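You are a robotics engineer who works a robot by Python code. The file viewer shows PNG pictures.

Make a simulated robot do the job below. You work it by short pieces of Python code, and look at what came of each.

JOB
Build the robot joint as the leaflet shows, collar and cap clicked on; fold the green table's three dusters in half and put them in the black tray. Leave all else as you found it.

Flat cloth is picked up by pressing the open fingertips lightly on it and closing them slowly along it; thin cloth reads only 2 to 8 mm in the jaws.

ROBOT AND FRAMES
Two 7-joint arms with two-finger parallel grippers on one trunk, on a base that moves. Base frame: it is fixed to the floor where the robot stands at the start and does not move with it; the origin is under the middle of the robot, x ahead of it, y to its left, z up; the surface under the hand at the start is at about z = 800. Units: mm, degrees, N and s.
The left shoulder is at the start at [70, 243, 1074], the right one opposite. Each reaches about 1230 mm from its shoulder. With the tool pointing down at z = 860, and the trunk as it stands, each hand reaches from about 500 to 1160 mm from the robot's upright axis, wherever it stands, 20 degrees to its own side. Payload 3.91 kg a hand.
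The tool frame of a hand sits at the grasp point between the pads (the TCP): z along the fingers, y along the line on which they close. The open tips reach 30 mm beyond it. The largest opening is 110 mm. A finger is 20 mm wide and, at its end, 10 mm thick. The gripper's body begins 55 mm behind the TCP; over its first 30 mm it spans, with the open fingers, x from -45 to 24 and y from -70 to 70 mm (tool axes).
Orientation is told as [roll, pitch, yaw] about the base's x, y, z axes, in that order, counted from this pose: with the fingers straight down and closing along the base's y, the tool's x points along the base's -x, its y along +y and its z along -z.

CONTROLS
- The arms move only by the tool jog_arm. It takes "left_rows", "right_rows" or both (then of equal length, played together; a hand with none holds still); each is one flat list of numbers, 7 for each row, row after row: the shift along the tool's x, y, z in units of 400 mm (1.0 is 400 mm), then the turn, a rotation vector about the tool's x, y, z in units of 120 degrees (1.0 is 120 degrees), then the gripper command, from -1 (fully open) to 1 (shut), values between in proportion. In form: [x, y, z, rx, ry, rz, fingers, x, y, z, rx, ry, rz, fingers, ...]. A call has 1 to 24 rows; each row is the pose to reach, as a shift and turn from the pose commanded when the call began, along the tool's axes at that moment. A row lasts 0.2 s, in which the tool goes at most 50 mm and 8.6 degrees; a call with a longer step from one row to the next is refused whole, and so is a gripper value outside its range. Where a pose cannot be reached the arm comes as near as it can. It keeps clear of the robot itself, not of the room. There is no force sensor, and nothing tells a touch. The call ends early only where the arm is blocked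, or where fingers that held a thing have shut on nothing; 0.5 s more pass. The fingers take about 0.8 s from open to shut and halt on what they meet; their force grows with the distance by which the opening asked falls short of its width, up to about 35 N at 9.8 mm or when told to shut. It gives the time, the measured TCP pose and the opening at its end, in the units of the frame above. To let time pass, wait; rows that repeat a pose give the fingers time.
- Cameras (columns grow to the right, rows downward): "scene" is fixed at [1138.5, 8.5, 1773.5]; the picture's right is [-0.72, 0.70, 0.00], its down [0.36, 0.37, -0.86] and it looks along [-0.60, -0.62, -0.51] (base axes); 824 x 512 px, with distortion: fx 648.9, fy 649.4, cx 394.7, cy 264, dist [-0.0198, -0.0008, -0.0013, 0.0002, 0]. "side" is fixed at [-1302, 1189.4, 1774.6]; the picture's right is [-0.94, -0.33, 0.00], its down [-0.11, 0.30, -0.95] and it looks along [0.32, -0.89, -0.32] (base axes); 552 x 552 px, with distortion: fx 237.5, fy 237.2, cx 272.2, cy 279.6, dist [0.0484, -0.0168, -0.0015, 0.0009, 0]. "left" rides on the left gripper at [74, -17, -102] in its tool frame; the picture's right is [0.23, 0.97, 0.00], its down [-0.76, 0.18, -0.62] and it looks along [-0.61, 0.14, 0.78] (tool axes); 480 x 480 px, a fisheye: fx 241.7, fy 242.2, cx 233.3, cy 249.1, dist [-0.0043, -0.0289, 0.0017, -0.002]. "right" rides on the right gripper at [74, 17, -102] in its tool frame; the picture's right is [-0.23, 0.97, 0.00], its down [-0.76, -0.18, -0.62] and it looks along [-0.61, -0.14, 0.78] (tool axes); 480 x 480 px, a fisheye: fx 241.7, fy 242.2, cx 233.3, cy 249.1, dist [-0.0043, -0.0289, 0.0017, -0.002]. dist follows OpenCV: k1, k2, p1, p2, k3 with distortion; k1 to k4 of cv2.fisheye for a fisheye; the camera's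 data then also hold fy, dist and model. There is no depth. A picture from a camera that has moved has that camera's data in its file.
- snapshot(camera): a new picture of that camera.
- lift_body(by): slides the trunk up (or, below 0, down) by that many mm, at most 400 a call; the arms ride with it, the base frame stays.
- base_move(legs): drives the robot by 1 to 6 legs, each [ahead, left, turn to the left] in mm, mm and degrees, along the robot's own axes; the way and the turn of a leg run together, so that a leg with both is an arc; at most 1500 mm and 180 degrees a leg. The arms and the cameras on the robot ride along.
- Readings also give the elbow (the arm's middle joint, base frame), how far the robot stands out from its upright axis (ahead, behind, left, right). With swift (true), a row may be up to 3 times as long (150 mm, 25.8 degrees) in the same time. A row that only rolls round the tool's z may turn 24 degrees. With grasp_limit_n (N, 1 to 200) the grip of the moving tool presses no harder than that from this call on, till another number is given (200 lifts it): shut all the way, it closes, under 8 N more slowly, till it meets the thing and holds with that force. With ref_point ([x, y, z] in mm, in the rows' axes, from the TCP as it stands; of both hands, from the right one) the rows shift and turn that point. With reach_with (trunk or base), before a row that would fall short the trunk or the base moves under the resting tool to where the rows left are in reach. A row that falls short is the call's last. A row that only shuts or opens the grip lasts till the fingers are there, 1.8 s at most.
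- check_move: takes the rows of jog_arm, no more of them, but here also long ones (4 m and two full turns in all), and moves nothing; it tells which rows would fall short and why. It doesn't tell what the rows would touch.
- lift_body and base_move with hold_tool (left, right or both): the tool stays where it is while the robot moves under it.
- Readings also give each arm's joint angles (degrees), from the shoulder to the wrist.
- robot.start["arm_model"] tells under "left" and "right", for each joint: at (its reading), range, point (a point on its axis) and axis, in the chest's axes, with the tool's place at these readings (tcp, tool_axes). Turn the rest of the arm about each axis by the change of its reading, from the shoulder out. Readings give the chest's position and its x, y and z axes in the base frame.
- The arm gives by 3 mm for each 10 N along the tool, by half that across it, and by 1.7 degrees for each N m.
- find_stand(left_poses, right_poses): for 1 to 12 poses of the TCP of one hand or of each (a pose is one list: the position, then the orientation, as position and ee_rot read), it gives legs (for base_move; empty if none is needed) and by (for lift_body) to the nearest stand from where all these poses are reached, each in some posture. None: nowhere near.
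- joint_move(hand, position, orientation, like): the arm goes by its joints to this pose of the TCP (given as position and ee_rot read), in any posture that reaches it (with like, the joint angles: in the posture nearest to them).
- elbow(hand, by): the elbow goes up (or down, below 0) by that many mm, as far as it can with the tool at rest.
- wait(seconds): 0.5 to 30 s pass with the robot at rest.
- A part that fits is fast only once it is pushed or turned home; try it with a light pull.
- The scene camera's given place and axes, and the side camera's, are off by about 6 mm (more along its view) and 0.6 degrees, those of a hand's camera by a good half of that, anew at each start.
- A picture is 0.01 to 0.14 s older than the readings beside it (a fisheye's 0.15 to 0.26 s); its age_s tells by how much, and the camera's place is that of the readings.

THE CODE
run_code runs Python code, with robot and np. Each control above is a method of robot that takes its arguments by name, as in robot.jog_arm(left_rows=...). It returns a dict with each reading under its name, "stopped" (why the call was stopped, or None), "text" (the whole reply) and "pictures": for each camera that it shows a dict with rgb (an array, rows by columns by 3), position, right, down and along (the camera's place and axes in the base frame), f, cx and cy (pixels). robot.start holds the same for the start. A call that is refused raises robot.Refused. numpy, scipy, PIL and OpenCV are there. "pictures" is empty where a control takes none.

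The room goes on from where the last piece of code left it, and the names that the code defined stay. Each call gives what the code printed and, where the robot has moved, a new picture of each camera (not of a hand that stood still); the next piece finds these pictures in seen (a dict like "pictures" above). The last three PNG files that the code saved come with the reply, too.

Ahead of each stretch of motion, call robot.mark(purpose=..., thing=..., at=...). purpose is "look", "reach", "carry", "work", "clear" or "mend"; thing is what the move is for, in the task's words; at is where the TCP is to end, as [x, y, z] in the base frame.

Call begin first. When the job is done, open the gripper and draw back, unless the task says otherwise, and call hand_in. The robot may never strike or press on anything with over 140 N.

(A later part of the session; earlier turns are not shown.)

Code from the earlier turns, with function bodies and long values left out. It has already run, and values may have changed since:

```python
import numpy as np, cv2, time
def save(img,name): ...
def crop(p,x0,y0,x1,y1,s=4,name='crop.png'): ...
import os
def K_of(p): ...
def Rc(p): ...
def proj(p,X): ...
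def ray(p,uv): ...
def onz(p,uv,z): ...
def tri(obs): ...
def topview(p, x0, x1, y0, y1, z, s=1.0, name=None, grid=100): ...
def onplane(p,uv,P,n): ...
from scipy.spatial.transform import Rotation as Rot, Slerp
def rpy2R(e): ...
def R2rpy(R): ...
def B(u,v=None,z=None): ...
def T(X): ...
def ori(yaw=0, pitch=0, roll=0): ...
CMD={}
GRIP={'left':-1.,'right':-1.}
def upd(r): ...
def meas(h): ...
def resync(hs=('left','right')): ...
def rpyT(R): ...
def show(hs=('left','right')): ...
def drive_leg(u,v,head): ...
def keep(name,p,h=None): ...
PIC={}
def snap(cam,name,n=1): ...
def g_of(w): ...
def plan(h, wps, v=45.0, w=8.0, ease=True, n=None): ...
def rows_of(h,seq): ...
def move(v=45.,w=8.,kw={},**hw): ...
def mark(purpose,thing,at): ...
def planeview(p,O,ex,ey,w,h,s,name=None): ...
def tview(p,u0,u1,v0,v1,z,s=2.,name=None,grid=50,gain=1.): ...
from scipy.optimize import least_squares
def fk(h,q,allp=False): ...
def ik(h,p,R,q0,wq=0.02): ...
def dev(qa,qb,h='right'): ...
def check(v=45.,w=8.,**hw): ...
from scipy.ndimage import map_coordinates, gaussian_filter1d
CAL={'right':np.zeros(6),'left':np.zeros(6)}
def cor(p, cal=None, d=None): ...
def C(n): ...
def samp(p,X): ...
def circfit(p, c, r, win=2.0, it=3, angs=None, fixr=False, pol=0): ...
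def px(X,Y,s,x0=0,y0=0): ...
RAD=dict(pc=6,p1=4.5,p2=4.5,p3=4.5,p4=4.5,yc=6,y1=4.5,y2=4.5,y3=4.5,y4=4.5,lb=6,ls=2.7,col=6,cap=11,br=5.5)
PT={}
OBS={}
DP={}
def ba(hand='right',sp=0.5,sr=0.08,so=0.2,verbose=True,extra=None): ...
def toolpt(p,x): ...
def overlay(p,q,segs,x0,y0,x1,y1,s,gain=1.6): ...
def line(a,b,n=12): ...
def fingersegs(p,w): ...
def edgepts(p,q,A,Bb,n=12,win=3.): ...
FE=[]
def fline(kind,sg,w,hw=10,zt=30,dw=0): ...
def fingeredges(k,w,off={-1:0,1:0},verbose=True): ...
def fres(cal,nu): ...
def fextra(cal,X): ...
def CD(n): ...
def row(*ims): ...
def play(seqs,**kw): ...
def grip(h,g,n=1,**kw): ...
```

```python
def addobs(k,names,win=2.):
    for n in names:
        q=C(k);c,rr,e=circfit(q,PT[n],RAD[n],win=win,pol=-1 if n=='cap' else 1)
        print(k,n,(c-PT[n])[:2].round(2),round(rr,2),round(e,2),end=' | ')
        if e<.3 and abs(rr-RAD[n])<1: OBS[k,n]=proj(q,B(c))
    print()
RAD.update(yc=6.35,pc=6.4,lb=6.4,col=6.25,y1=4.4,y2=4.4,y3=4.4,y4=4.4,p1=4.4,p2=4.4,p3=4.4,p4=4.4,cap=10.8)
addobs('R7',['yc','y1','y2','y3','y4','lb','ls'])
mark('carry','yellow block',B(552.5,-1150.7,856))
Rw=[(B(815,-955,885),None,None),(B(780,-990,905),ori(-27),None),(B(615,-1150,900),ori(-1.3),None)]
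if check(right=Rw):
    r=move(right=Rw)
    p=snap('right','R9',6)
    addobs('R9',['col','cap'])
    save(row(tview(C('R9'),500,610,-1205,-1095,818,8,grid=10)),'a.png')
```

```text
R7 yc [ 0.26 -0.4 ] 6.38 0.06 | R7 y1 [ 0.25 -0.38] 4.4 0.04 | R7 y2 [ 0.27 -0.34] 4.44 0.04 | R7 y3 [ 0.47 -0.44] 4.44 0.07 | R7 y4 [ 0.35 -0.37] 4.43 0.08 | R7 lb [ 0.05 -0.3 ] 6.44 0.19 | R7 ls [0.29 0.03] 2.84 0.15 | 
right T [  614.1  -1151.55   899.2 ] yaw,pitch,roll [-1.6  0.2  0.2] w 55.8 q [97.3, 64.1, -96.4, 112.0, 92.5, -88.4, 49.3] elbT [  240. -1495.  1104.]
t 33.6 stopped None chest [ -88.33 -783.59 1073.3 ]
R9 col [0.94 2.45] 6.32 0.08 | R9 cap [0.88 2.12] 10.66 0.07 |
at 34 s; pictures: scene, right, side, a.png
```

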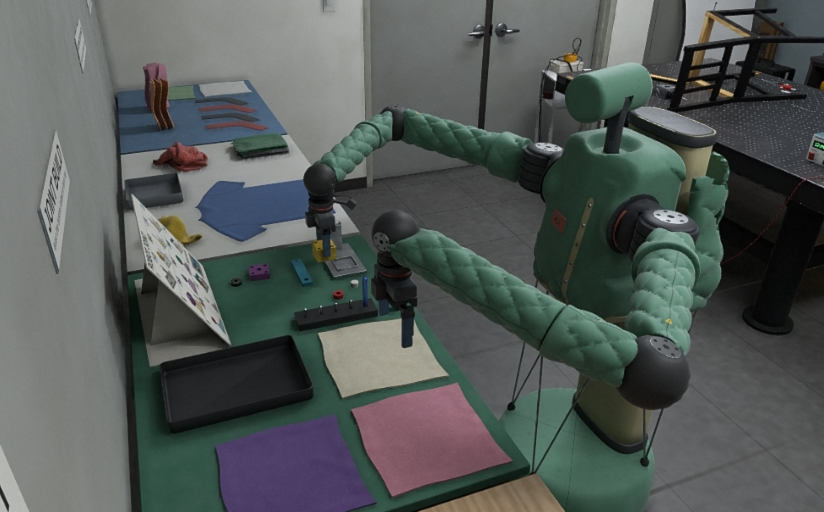

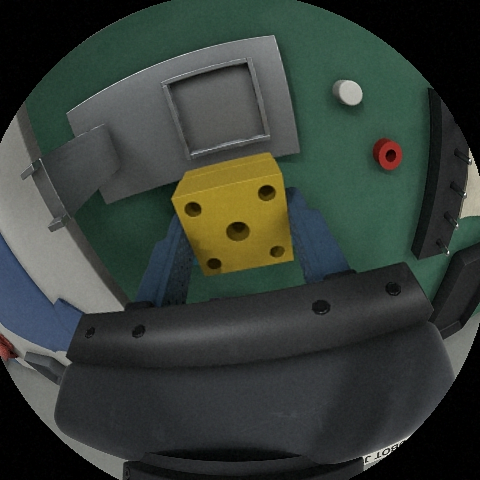

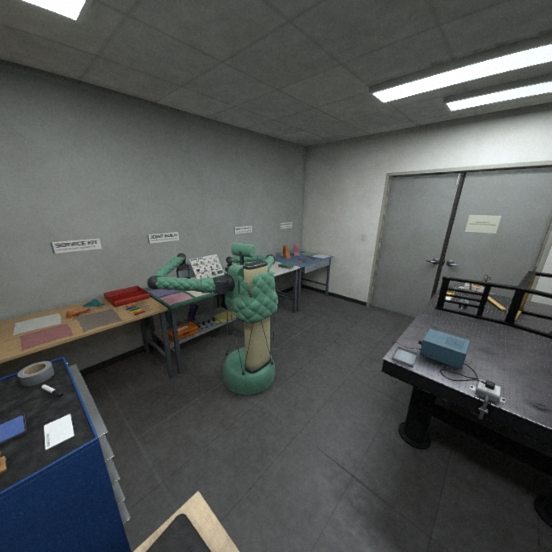

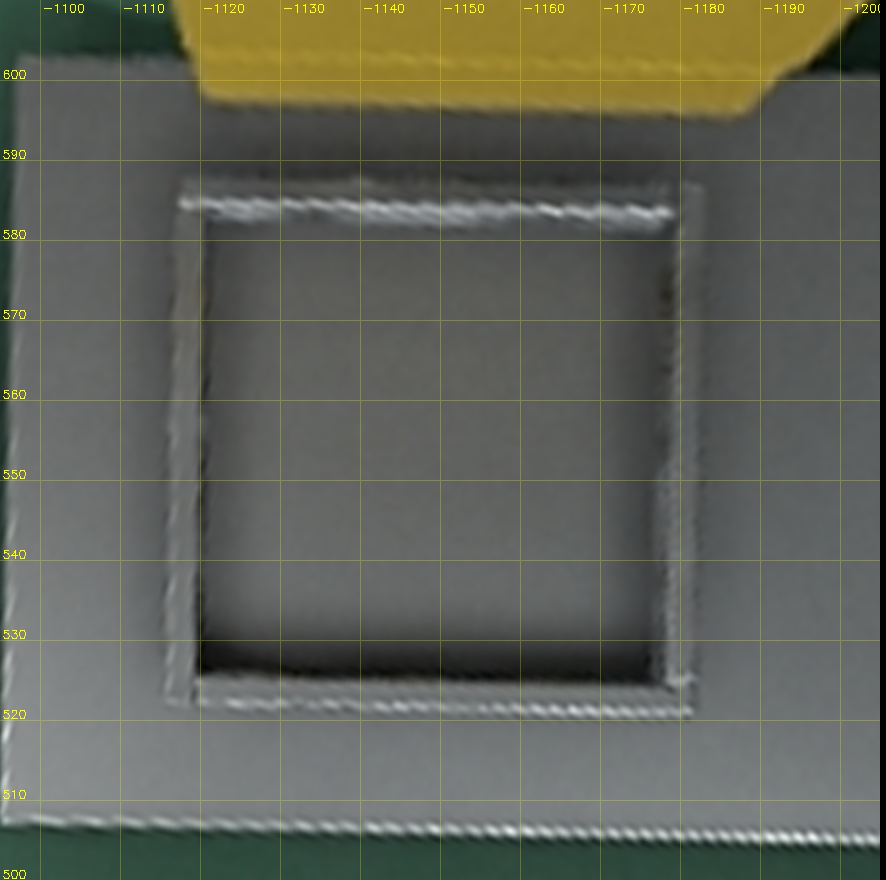

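```python
def lineedge(q,A,Bb,n=14,win=2.,pol=0):
    # horizontal edge from A to B (table frame); returns points on it; pol: +1 if brighter to the left of A->B
    A=np.array(A,float);Bb=np.array(Bb,float);d=(Bb-A)/np.linalg.norm(Bb-A);nr=np.array([-d[1],d[0],0])
    s=np.linspace(-win,win,int(win*20)+1);X=line(A,Bb,n);st=np.linalg.norm(Bb-A)/(n-1)
    I=np.mean([samp(q,B(X[:,None]+nr*s[None,:,None]+d*k)) for k in np.linspace(-st/2,st/2,7)],0)
    dI=gaussian_filter1d(I,2.5,axis=1,order=1,mode='nearest')
    G=np.linalg.norm(dI,axis=-1) if pol==0 else np.maximum(pol*dI.sum(-1),0)
    W=np.maximum(G-.5*G.max(1,keepdims=True),0)+1e-9;e=(W*s).sum(1)/W.sum(1)
    t=np.linspace(-.5,.5,n)*np.linalg.norm(Bb-A);f=least_squares(lambda x:x[0]+x[1]*t-e,[np.median(e),0],loss='soft_l1',f_scale=.1)
    return (A+Bb)/2+nr*f.x[0],np.degrees(np.arctan2(d[1],d[0])+f.x[1]),float(np.median(abs(f.fun)))
def holes5(q,c,yaw,a=19.1,r=4.4,rc=6.35):
    out=[];R=Rot.from_euler('z',yaw,degrees=True).as_matrix()
    loc=np.array([[0,0,0],[-a,-a,0],[-a,a,0],[a,a,0],[a,-a,0]])
    for l,rr in zip(loc,[rc]+[r]*4): out.append(circfit(q,np.array(c)+R@l,rr,pol=1)[0])
    out=np.array(out);m=out.mean(0);z=(out-m)[:,0]+1j*(out-m)[:,1];w=loc[:,0]+1j*loc[:,1];k=(z*w.conj()).sum()/(abs(w)**2).sum()
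    return m,np.degrees(np.angle(k)),abs(k),out
def inhand(p,X): return p['tR'].T@(B(X)-p['tp'])
for k,yw in(('R8',-34.5),('R9',-1.6)):
    q=C(k);tp=T(PIC[k]['tp']);m,y,sc,o=holes5(q,tp+[0,0,-8.5],yw);print(k,m,y,sc,inhand(PIC[k],m),rpyT(PIC[k]['tR']))
def plate(k):
    q=C(k);o=[lineedge(q,(506.5,-1105,808),(503,-1265,808),win=3),lineedge(q,(515,-1095,808),(590,-1096.5,808),win=3)]
    print(k,*o);return o
plate('R2');plate('R5');plate('R9')
mark('carry','yellow block',B(554,-1149.5,856))
r=move(right=[(B(560,-1149,888),ori(-1.2),None,30),(B(554.5,-1149,873),None,None,20)])
p=snap('right','R10',4);plate('R10');addobs('R10',['col','cap'])
crop(p,100,40,400,300,4,'a.png')
```

```text
R8 [ 822.72 -949.49  839.5 ] -34.4376349631506 1.0023832141299287 [0.79 0.23 8.5 ] [-34.4  -0.1   0.1]
R9 [  614.02 -1151.36   890.7 ] -1.6600398391267797 1.0051906288939332 [0.12 0.15 8.5 ] [-1.6  0.2  0.2]
R2 (array([  502.27, -1184.95,   808.  ]), np.float64(-91.03990740398294), 0.09162097771772171) (array([  552.47, -1097.47,   808.  ]), np.float64(-1.3604311477056585), 0.06504533359002762)
R5 (array([  502.74, -1184.96,   808.  ]), np.float64(-91.38751357679469), 0.03550525666180682) (array([  552.51, -1095.3 ,   808.  ]), np.float64(-1.3460282552790697), 0.16670971325726347)
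R9 (array([  502.99, -1184.96,   808.  ]), np.float64(-91.35947580988744), 0.019221998762468884) (array([  552.54, -1093.72,   808.  ]), np.float64(-1.262742162701201), 0.039043905129034884)
right T [  554.09 -1150.03   871.8 ] yaw,pitch,roll [-1.6  0.2  0.2] w 55.8 q [96.1, 68.7, -97.7, 120.0, 90.4, -86.6, 52.9] elbT [  202. -1515.  1093.]
t 34.8 stopped None chest [ -88.65 -783.61 1073.  ]
R10 (array([  503.8 , -1184.98,   808.  ]), np.float64(-91.31576344969471), 0.08427166045030449) (array([  552.5 , -1095.89,   808.  ]), np.float64(-1.3410773282241302), 0.07300792831689132)
R10 col [-1.25 -1.16] 6.24 0.13 | R10 cap [-0.48 -1.  ] 10.55 0.09 |
at 35 s; pictures: scene, right, side, a.png
```

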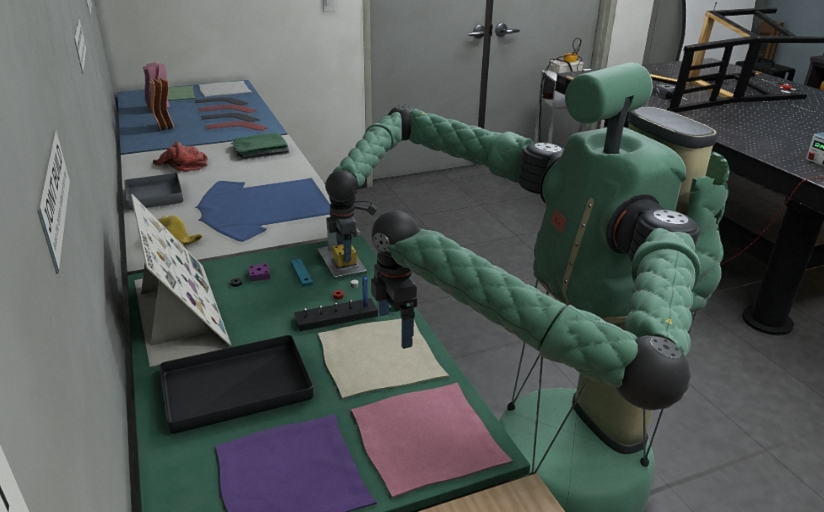

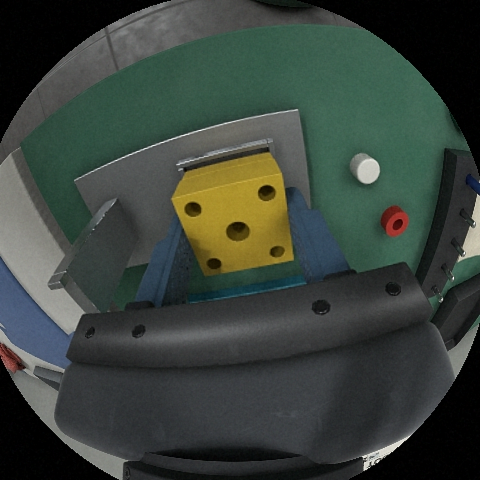

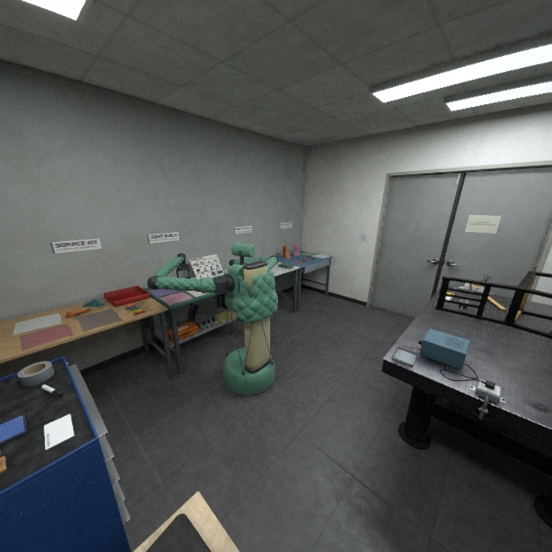

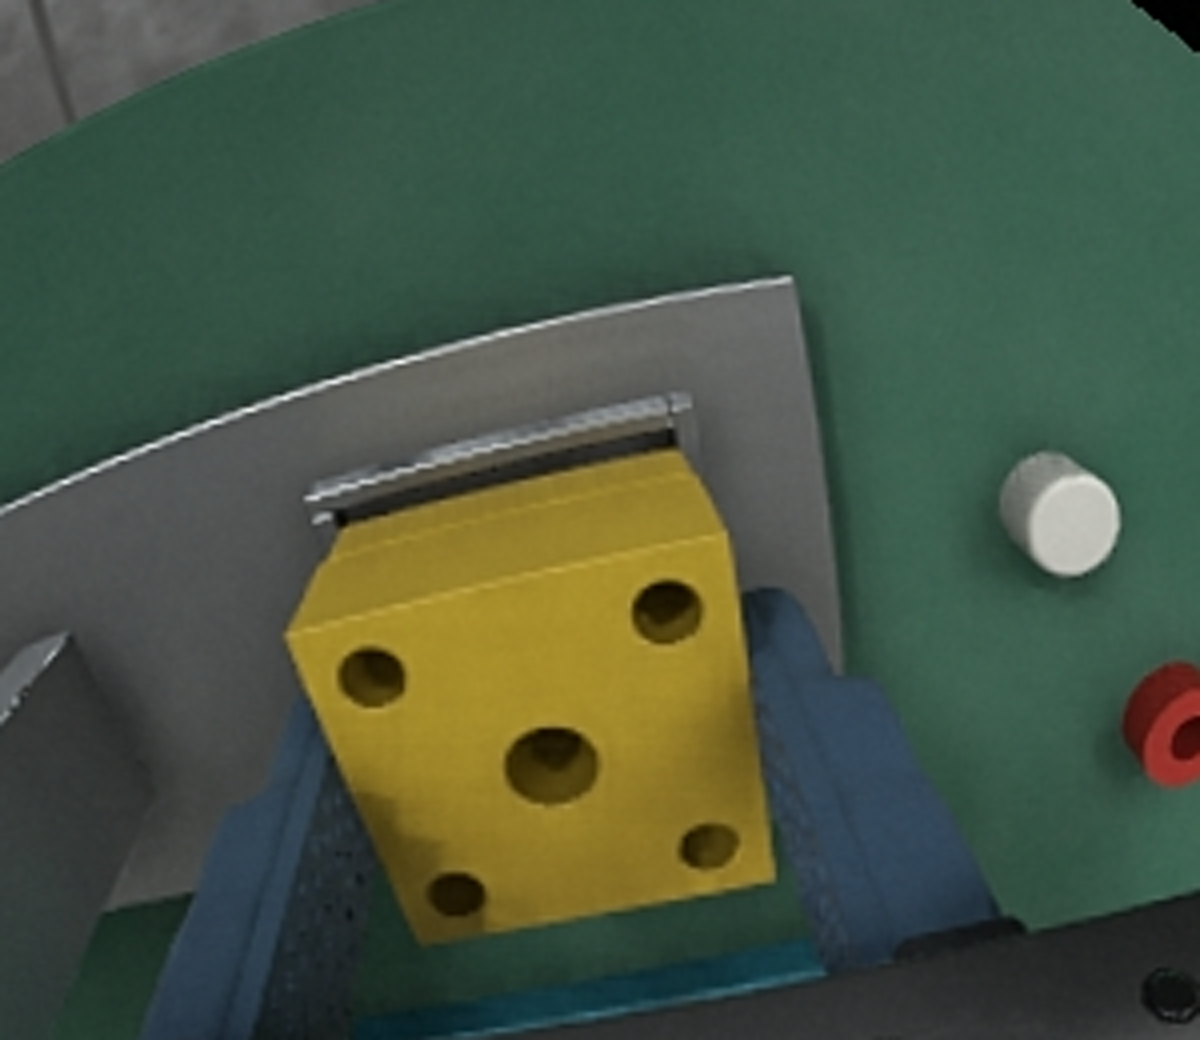

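```python
for k in ['R1','R2','R3','R4','R5','R6','R7','R8','R9','R10']:
    p=PIC[k];Rr_=p['tR'].T@Rc(p)
    if k=='R1':Rref=Rr_
    print(k,p['tR'].T@(p['position']-p['tp']),np.degrees(Rot.from_matrix(Rref.T@Rr_).as_rotvec()),p['age_s'])
r=robot.snapshot(camera='right');print(r['text']);print({k:v for k,v in r['pictures']['right'].items() if k!='rgb'});print(PIC['R10']['position'])
print(open('now.json').read()[:1500]);print(os.listdir('pics')[-5:])
```

```text
R1 [  73.16   18.35 -101.31] [0. 0. 0.] 0.201
R2 [  73.11   18.41 -101.34] [ 0.   -0.02  0.01] 0.191
R3 [  73.8    18.17 -100.91] [-0.02  0.13  0.02] 0.199
R4 [  73.76   18.62 -101.51] [ 0.    0.07 -0.01] 0.215
R5 [  73.02   18.45 -101.34] [ 0.02  0.01 -0.02] 0.186
R6 [  73.85   18.45 -101.36] [-0.03  0.07  0.08] 0.2
R7 [  73.97   18.47 -101.21] [-0.01  0.11  0.03] 0.215
R8 [  73.77   18.67 -101.34] [0.   0.04 0.04] 0.214
R9 [  73.18   18.66 -101.39] [-0.01 -0.01  0.  ] 0.211
R10 [  73.07   18.38 -101.39] [-0.01  0.   -0.  ] 0.21
taken
{'position': array([   29.3, -1227.8,   973. ]), 'right': array([0.59, 0.81, 0.  ]), 'down': array([ 0.63, -0.46,  0.63]), 'along': array([ 0.51, -0.37, -0.78]), 'f': 241.7, 'cx': 233.3, 'cy': 249.1, 'fy': 242.2, 'dist': array([-0.  , -0.03,  0.  , -0.  ]), 'model': 'fisheye', 'age_s': 0.21}
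[   29.3 -1227.8   973. ]
{"scene": "pics/073_scene", "right": "pics/073_right", "left": "pics/073_left", "side": "pics/073_side"}
['008_right.png', '019_scene.png', '045_right.png', '069_right.png', '017_right.png']
at 35 s; pictures: none, as the robot has not moved
```

```python
snap('right','R10b',4);plate('R10b')
r=upd(robot.wait(seconds=0.5));show(['right'])
snap('right','R11',4);plate('R11');addobs('R11',['col','cap']);print(PIC['R11']['position'],PIC['R10']['position'])
save(row(tview(C('R9'),495,560,-1195,-1085,818,8,grid=10),)[:, :],'a.png')
save(np.vstack([tview(C('R9'),495,545,-1195,-1085,818,8,grid=10),tview(C('R11'),495,545,-1195,-1085,818,8,grid=10)]),'a.png')
```

```text
R10b (array([  503.8 , -1184.98,   808.  ]), np.float64(-91.31798204678124), 0.08402960627068201) (array([  552.5, -1095.9,   808. ]), np.float64(-1.3378719729730884), 0.06714589547650232)
right T [  553.88 -1150.32   872.1 ] yaw,pitch,roll [-1.7  0.2  0.2] w 55.8 q [96.1, 68.7, -97.7, 120.0, 90.4, -86.6, 52.9] elbT [  202. -1515.  1093.]
t 35.3 stopped None chest [ -88.83 -783.68 1073.  ]
R11 (array([  504.45, -1184.99,   808.  ]), np.float64(-91.29443098053294), 0.08596073073810334) (array([  552.51, -1095.39,   808.  ]), np.float64(-1.3225216509738231), 0.07151833392079635)
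R11 col [0.73 0.37] 6.29 0.15 | R11 cap [0.83 0.17] 10.7 0.09 | 
[   28.9 -1227.9   973.3] [   29.3 -1227.8   973. ]
at 35 s; pictures: scene, side, a.png
```

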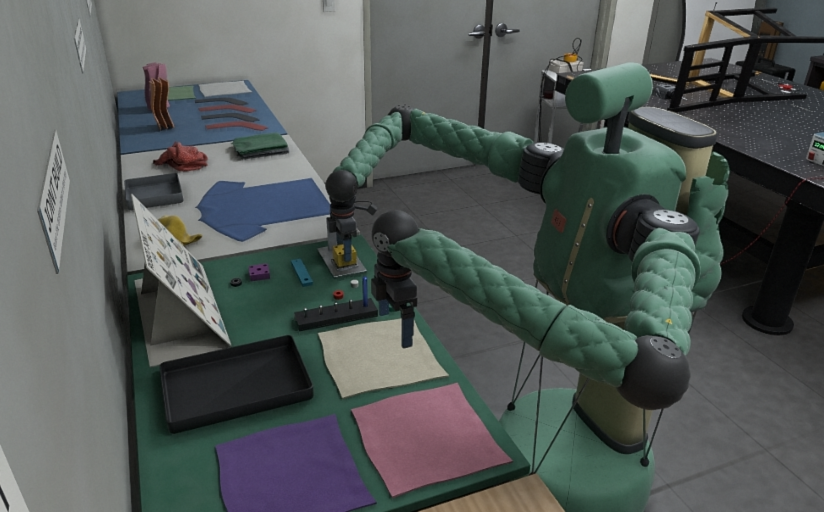

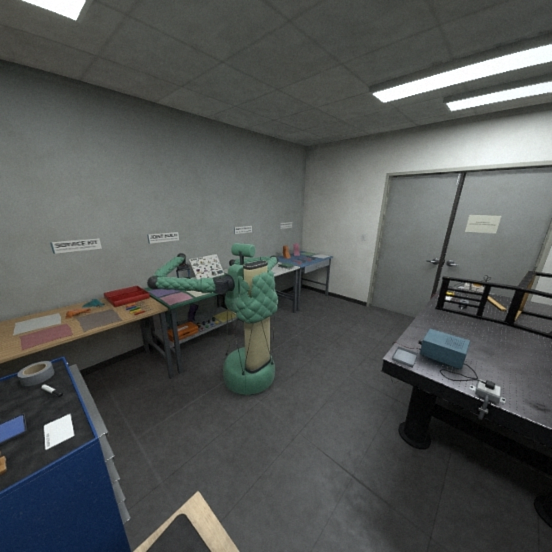

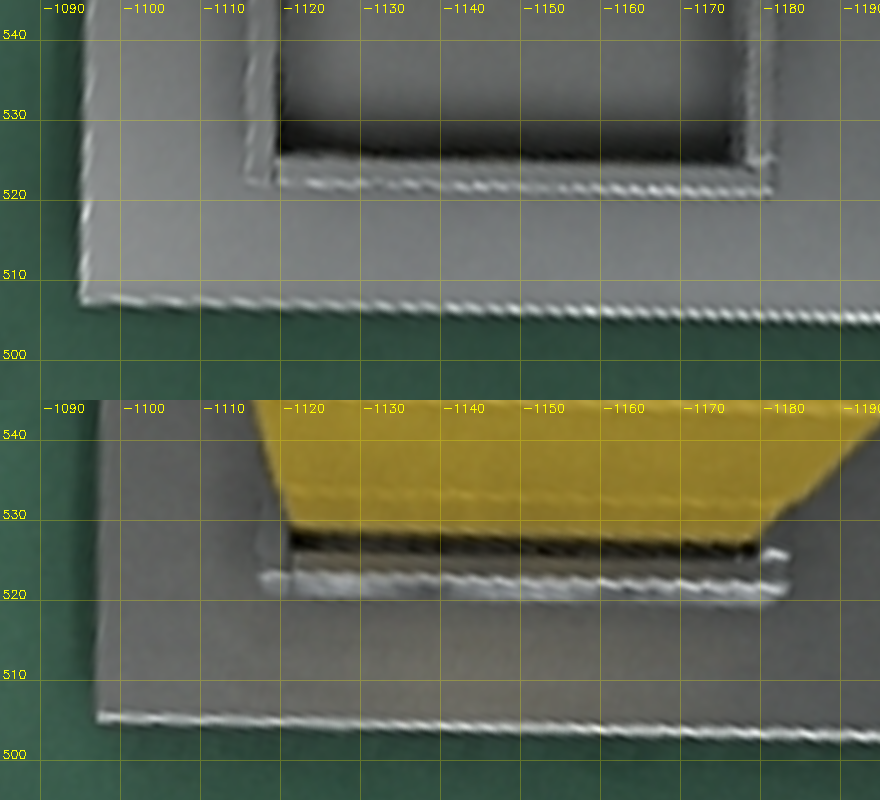

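```python
def settle(): upd(robot.wait(seconds=0.5))
def rel(h,d,dyaw=0): 
    return CMD[h][0]+B(np.array(d,float)),Rot.from_euler('z',dyaw,degrees=True).as_matrix()@CMD[h][1]
q=C('R11');m,y,sc,o=holes5(q,T(PIC['R11']['tp'])+[0,0,-8.5],-1.6);print(m,y,sc)
d=np.array([554.4,-1151.1])-m[:2];print(d)
p1,R1=rel('right',[d[0],d[1],-1],-1.3-y)
seq=[(p1,R1,1.)]+[(p1+[0,0,-z],R1,1.) for z in (2,5,8,11,13,15)]
r=play({'right':seq});show(['right']);print('cmd',T(CMD['right'][0]))
p=snap('right','R12',2);crop(p,100,40,400,300,4,'a.png')
```

```text
[  553.8  -1150.33   863.6 ] -1.6818612787874507 1.005326113936879
[ 0.6  -0.77]
right T [  554.33 -1150.9    859.9 ] yaw,pitch,roll [-1.1 -0.1  0.1] w 55.8 q [95.0, 68.5, -98.0, 119.7, 89.7, -86.0, 52.2] elbT [  204. -1514.  1089.]
t 36.9 stopped None chest [ -89.52 -783.31 1073.2 ]
cmd [  555.1  -1149.77   857.  ]
at 37 s; pictures: scene, right, side, a.png
```

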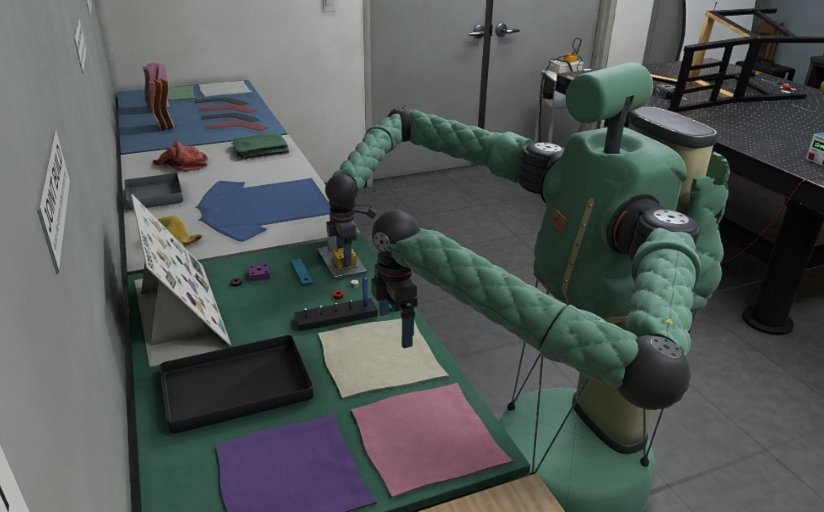

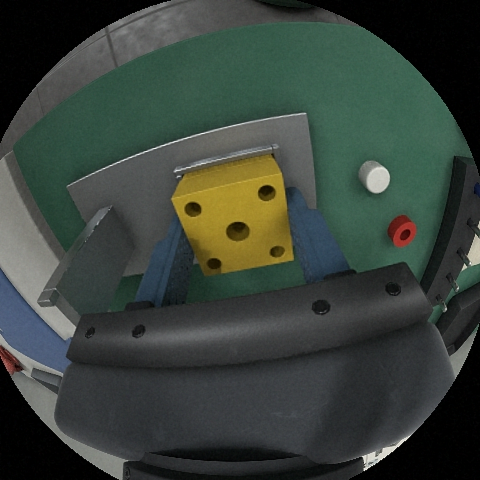

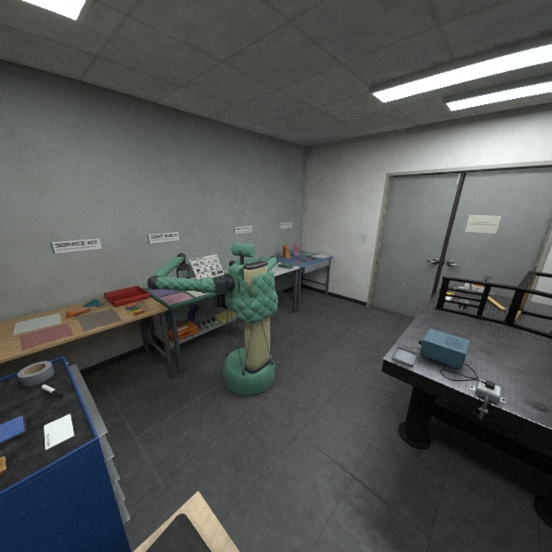

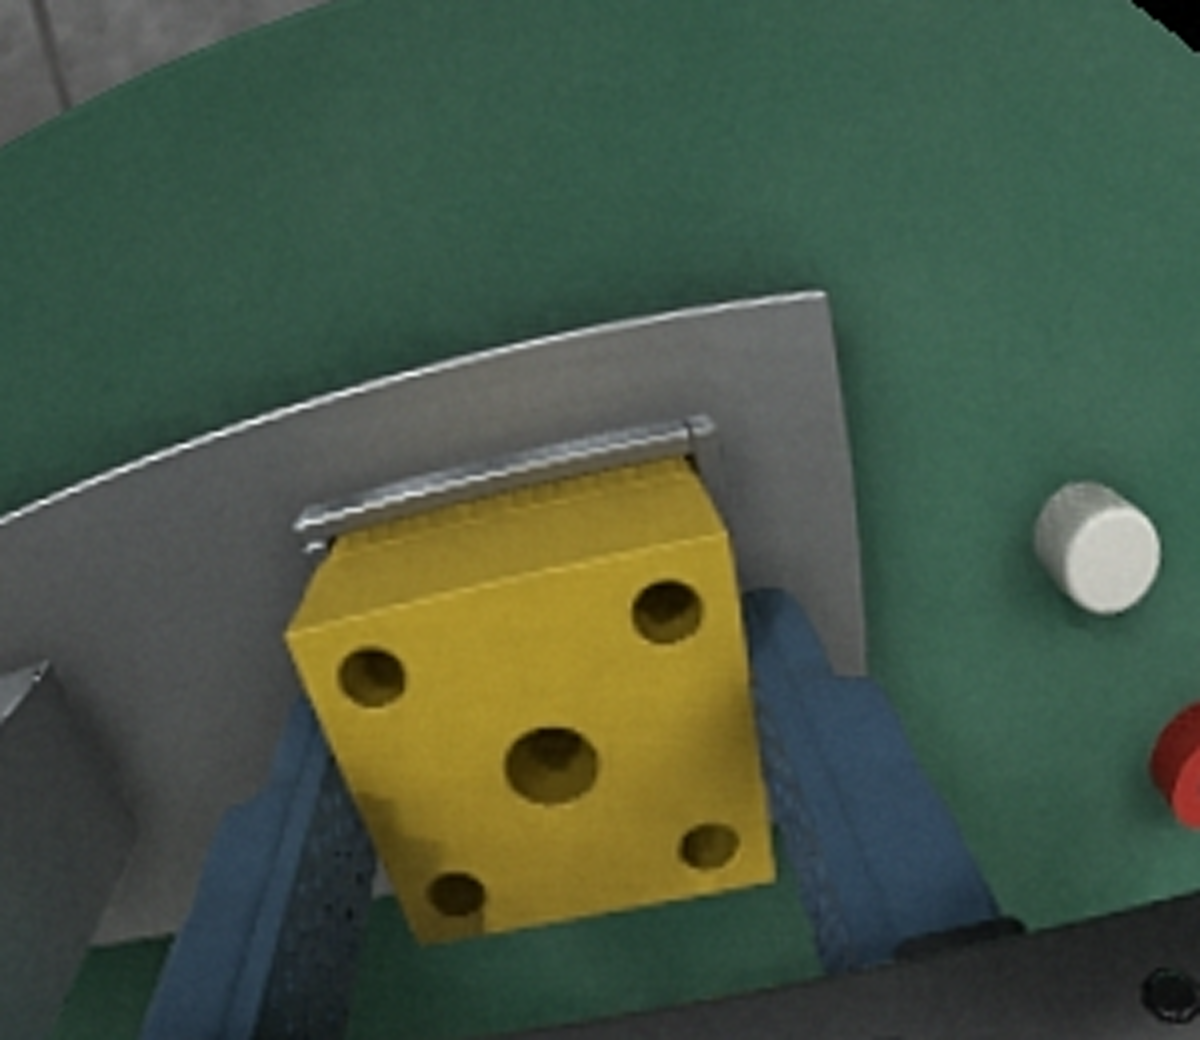

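```python
for n,o in dict(stop=[('R2',px(1101,247,2.5)),('R5',px(1404,368,4,100,30)),('L1',(198.5,43.5))],sbase=[('R2',px(988,214,2.5)),('R5',px(1246,302,4,100,30)),('L1',(208.5,54))],
   pin1=[('R2',px(1019,300,2.5)),('R5',px(1287,426,4,100,30)),('L1',(196,84))],pin2=[('R2',px(1016,380,2.5)),('R5',px(1279,531,4,100,30)),('R6',px(261,127,3))],pin3=[('R2',px(1007,455,2.5)),('R5',px(1265,629,4,100,30)),('R6',px(355,182,3)),('R8',(74,52.5))],pin4=[('R2',px(996,523,2.5)),('R5',px(1247,723,4,100,30)),('R6',px(470,262,3)),('R8',(128,88))],
   pb3=[('R6',px(397,184,3)),('R8',(99,53))],pb4=[('R6',px(502,258,3)),('R8',(148,86.5))]).items():
    X,e=tri([(CD(k),uv) for k,uv in o]);print(n,T(X),e)
mark('clear','yellow block',B(555,-1150,915))
p0,R_=CMD['right']
seq=[(p0+[0,0,2],R_,g_of(62)),(p0+[0,0,3],R_,g_of(72)),(p0+[0,0,10],R_,g_of(72)),(p0+[0,0,30],R_,g_of(72)),(p0+B(4,5,52),R_,g_of(72)),(p0+B(12,15,68),R_,g_of(72))]
r=play({'right':seq});settle();show(['right'])
p=snap('right','R13',6)
q=C('R13');print(holes5(q,[554.3,-1151,851.5],-1.3));plate('R13');addobs('R13',['col','cap','lb','ls'])
crop(p,100,0,480,300,4,'a.png')
```

```text
stop [ 576.1  -911.86  905.66] [0.25, 0.28, 0.17]
sbase [ 574.94 -911.66  820.46] [0.9, 0.85, 0.07]
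pin1 [ 615.94 -913.91  844.06] [0.68, 0.31, 0.73]
pin2 [ 655.54 -916.98  844.75] [0.37, 0.34, 0.08]
pin3 [ 695.23 -919.61  844.52] [0.66, 0.64, 0.25, 0.35]
pin4 [ 735.43 -921.98  844.41] [0.31, 0.26, 0.29, 0.25]
pb3 [ 696.64 -918.73  821.29] [0.08, 0.08]
pb4 [ 734.7  -922.44  813.73] [0.36, 0.36]
right T [  566.64 -1136.42   924.1 ] yaw,pitch,roll [-1.1 -0.   0.6] w 71.6 q [99.3, 66.6, -95.7, 118.4, 94.5, -90.1, 52.8] elbT [  218. -1506.  1111.]
t 39.1 stopped None chest [ -88.98 -783.31 1073.7 ]
(array([  553.99, -1150.99,   851.5 ]), np.float64(-1.221801416789105), np.float64(0.9981599273302145), array([[  554.  , -1150.96,   851.5 ],
       [  534.57, -1169.67,   851.5 ],
       [  535.38, -1131.5 ,   851.5 ],
       [  573.41, -1132.26,   851.5 ],
       [  572.58, -1170.53,   851.5 ]]))
R13 (array([  504.  , -1184.98,   808.  ]), np.float64(-91.2808076386605), 0.0873131495178952) (array([  552.5 , -1095.79,   808.  ]), np.float64(-1.2818172384147648), 0.03873794805240574)
R13 col [0.83 0.08] 6.22 0.14 | R13 cap [0.77 0.09] 10.65 0.09 | R13 lb [0.84 0.54] 6.47 0.15 | R13 ls [ 0.62 -0.1 ] 2.3 0.12 |
at 39 s; pictures: scene, right, side, a.png
```

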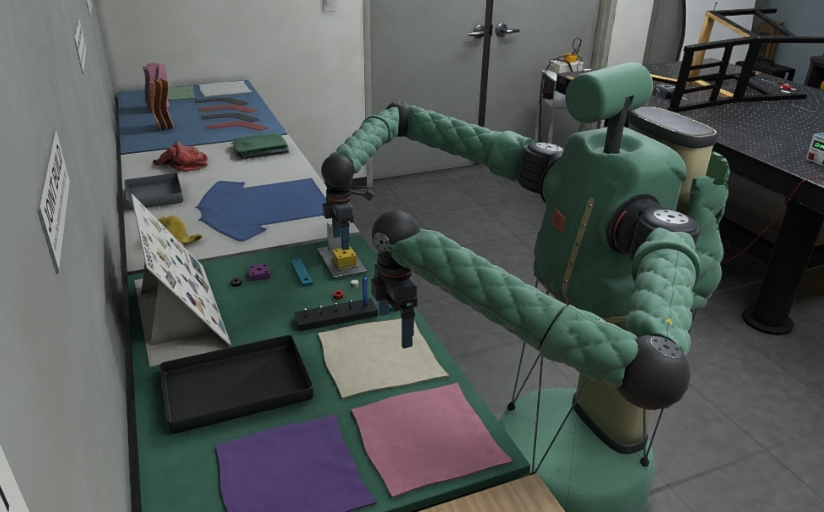

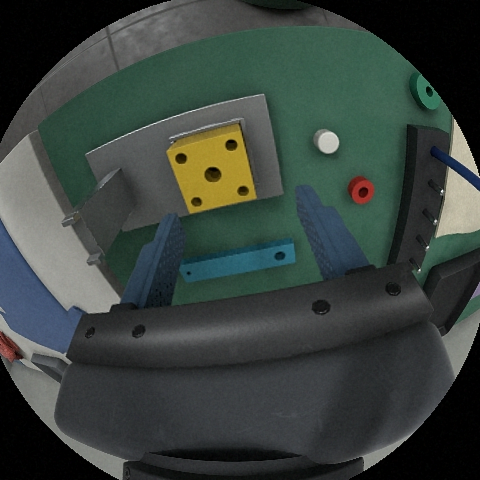

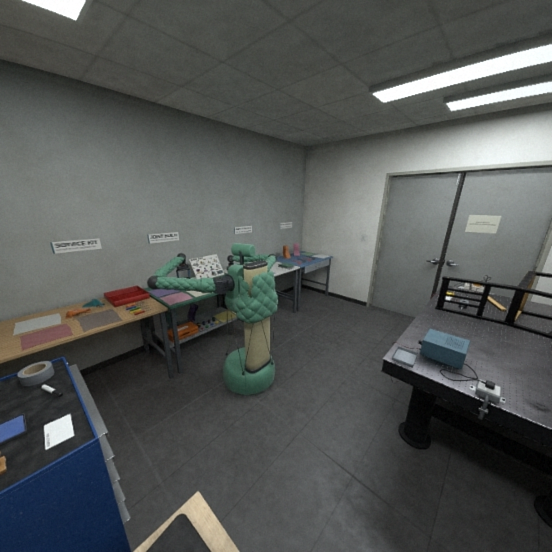

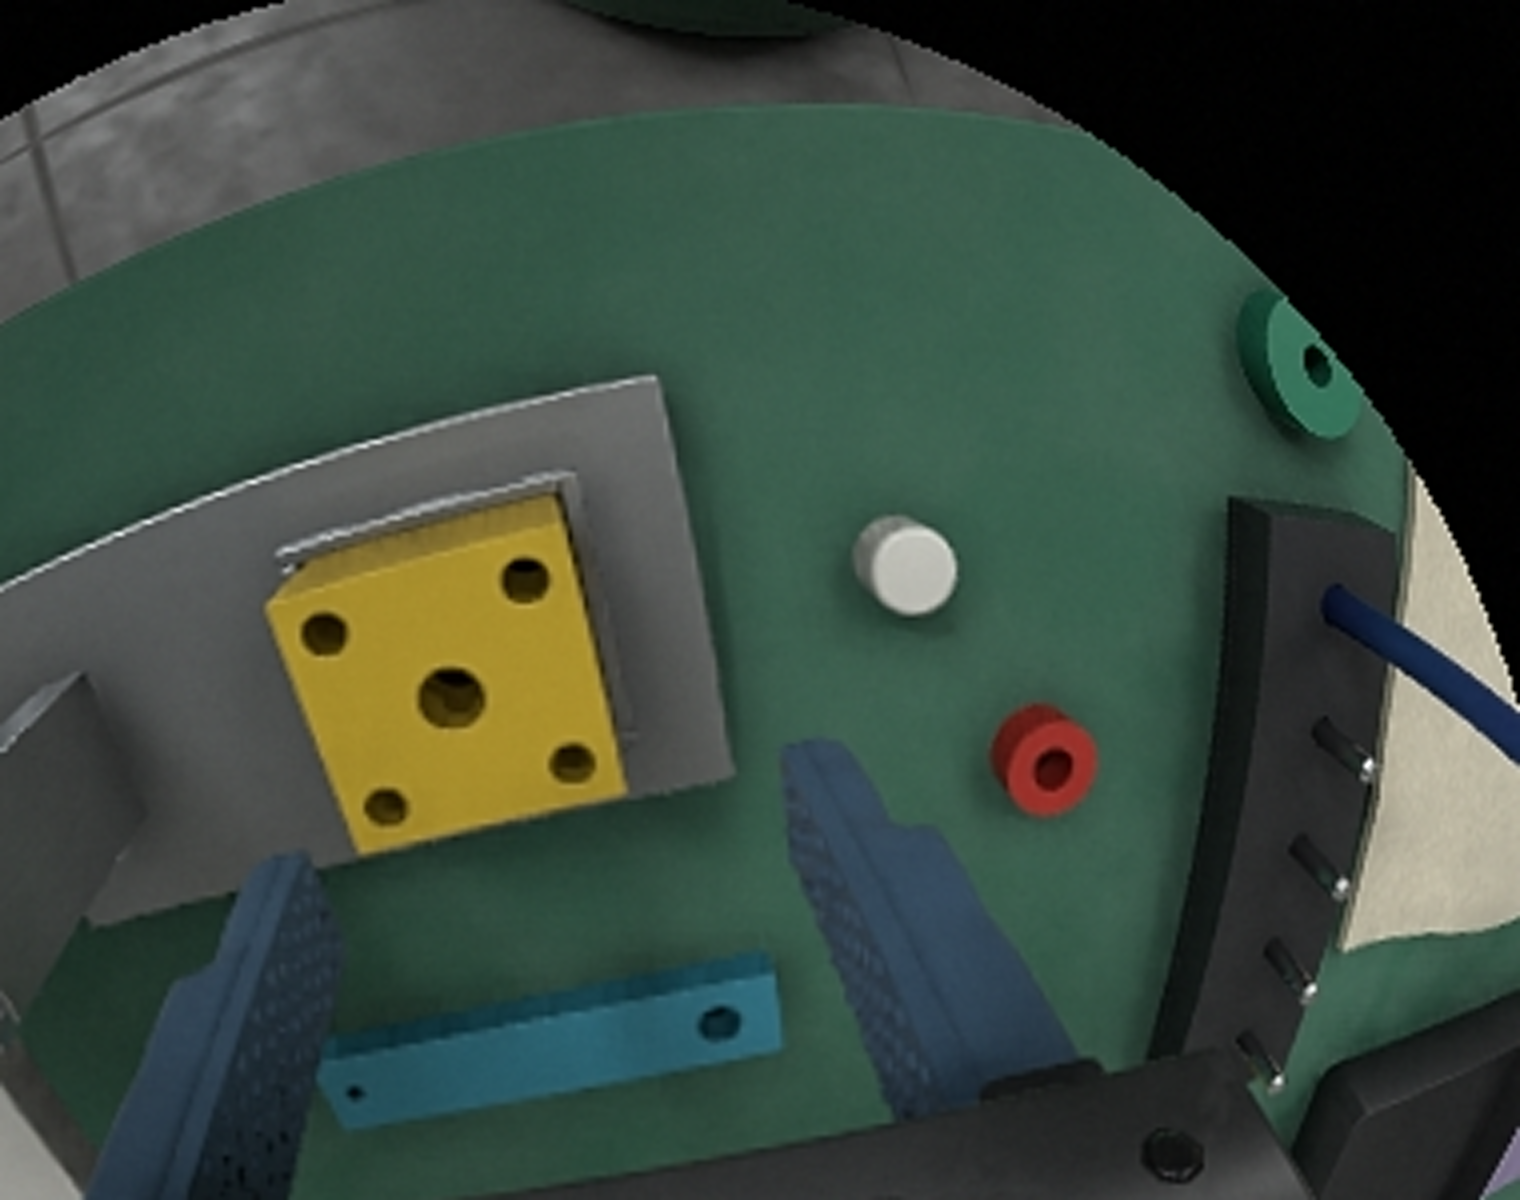

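```python
YC=np.array([554.0,-1151.0,851.5]);YAW=-1.25
mark('reach','blue shaft',B(576,-912,900))
Rw=[(B(572,-1050,950),None,None),(B(576.5,-911.5,950),ori(0),g_of(36))]
if check(right=Rw):
    r=move(right=Rw);settle();show(['right'])
    p=snap('right','R14',6);crop(p,140,40,380,290,5,'a.png')
    save(row(tview(C('R14'),555,600,-935,-890,905.7,14,grid=5,gain=1.5),tview(C('R14'),555,600,-935,-890,820.5,14,grid=5,gain=1.8)),'b.png')
```

```text
right T [ 576.99 -913.6   949.1 ] yaw,pitch,roll [-0.5 -0.2  0.2] w 36.0 q [100.0, 44.7, -93.4, 116.8, 97.6, -89.7, 72.5] elbT [  377. -1378.  1141.]
t 41.5 stopped None chest [ -88.01 -781.96 1071.5 ]
right T [ 576.86 -913.55  949.2 ] yaw,pitch,roll [-0.5 -0.2  0.1] w 36.0 q [100.0, 44.7, -93.4, 116.8, 97.6, -89.7, 72.5] elbT [  377. -1378.  1141.]
t 42.0 stopped None chest [ -88.05 -781.86 1071.5 ]
at 42 s; pictures: scene, right, side, a.png, b.png
```

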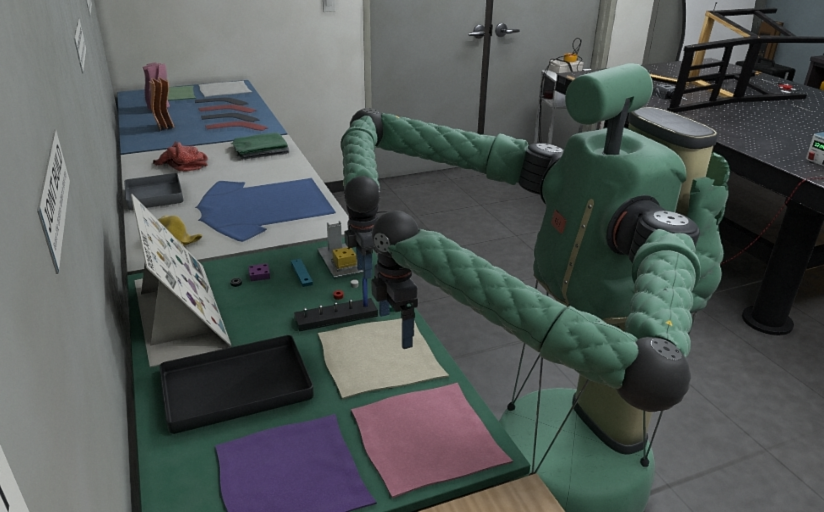

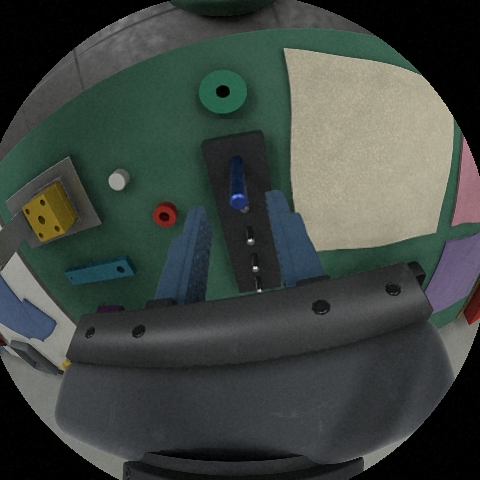

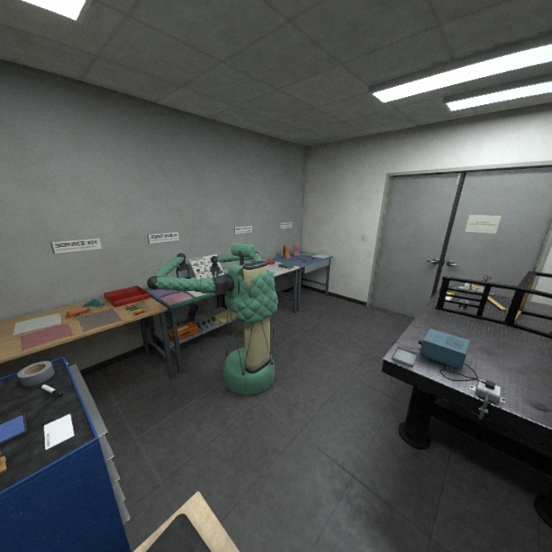

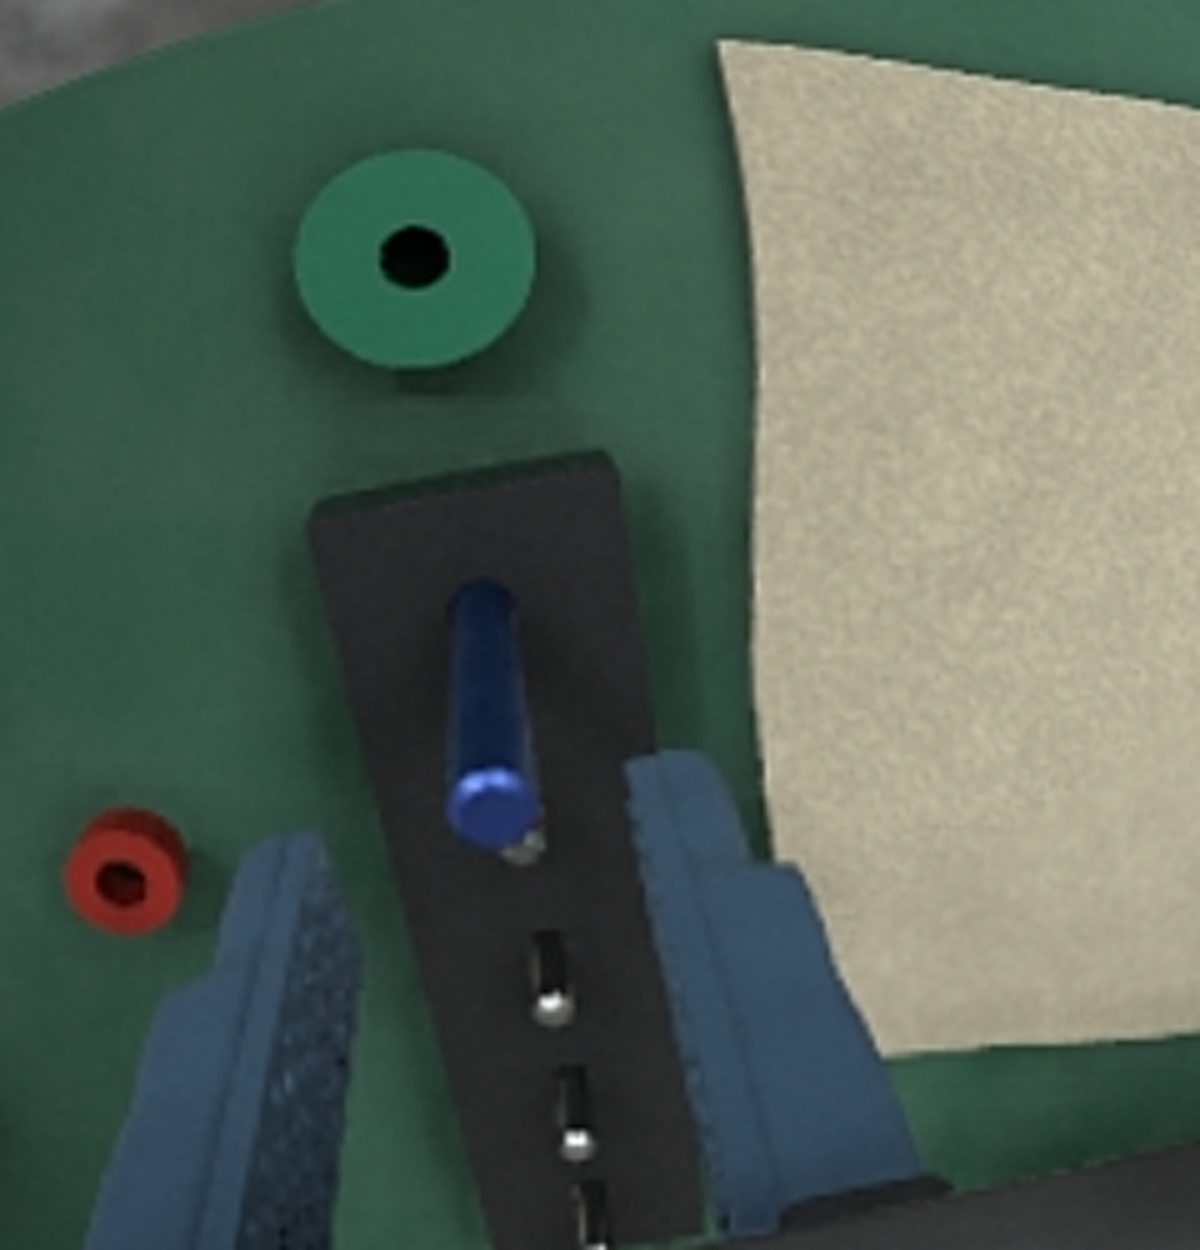

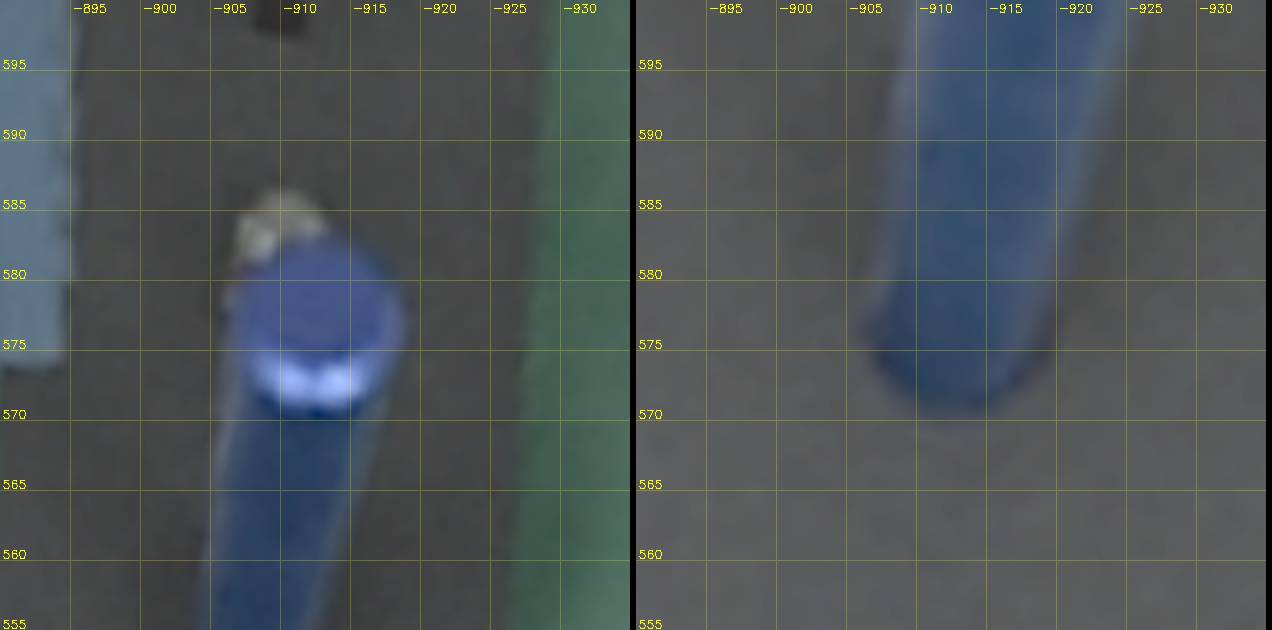

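```python
def aim(h,tgt,R=None):
    # commanded pose that should bring the measured pose to tgt (table frame), keeping the present offset
    p,Rm=meas(h);pc,Rc_=CMD[h]
    return pc+B(np.array(tgt,float))-p,(Rc_ if R is None else R@Rm.T@Rc_)
PT['wh']=T(tri([(C('R14'),px(414,257,5,140,40)),(C('R13'),px(1317,365,4,100,0)),(CD('R5'),px(1218,126,4,100,30))])[0]);RAD['wh']=6.4;print(PT['wh'])
addobs('R14',['wh','col','cap','lb'])
p1,R1=aim('right',(576.8,-912.4,900),ori(0))
r=move(right=[(p1,R1,g_of(28),20)])
r=grip('right',1.)
p=snap('right','R15',4)
mark('carry','blue shaft',B(554,-1151,925))
p0,R_=CMD['right']
r=play({'right':[(p0+[0,0,z],R_,1.) for z in (4,12,24,38,50)]});show(['right'])
p=snap('right','R16',4)
save(row(overlay(PIC['R15'],None,[],180,100,310,300,5),overlay(PIC['R16'],None,[],180,100,310,300,5)),'a.png')
```

```text
[ 505.22 -907.85  814.65]
R14 wh [0.62 0.07] 6.32 0.09 | R14 col [ 1.08 -0.86] 6.2 0.09 | R14 cap [ 1.22 -0.53] 10.64 0.13 | R14 lb [ 1.4  -0.55] 6.32 0.18 | 
right T [ 576.66 -912.23  900.7 ] yaw,pitch,roll [0.4 0.2 0.4] w 29.2 q [97.4, 44.7, -95.8, 117.5, 93.8, -86.5, 72.1] elbT [  380. -1378.  1121.]
t 43.3 stopped None chest [ -88.05 -781.86 1070.8 ]
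right T [ 576.72 -911.56  900.4 ] yaw,pitch,roll [0.4 0.2 0.3] w 11.2 q [97.4, 44.6, -95.8, 117.4, 93.8, -86.5, 72.1] elbT [  380. -1378.  1120.]
t 44.0 stopped None chest [ -88.01 -781.96 1070.8 ]
right T [ 576.83 -912.38  949.9 ] yaw,pitch,roll [0.5 0.2 0.3] w 11.2 q [100.2, 44.7, -93.9, 117.0, 97.4, -89.1, 71.7] elbT [  377. -1378.  1145.]
t 45.5 stopped None chest [ -88.05 -781.86 1073.5 ]
at 45 s; pictures: scene, right, side, a.png
```

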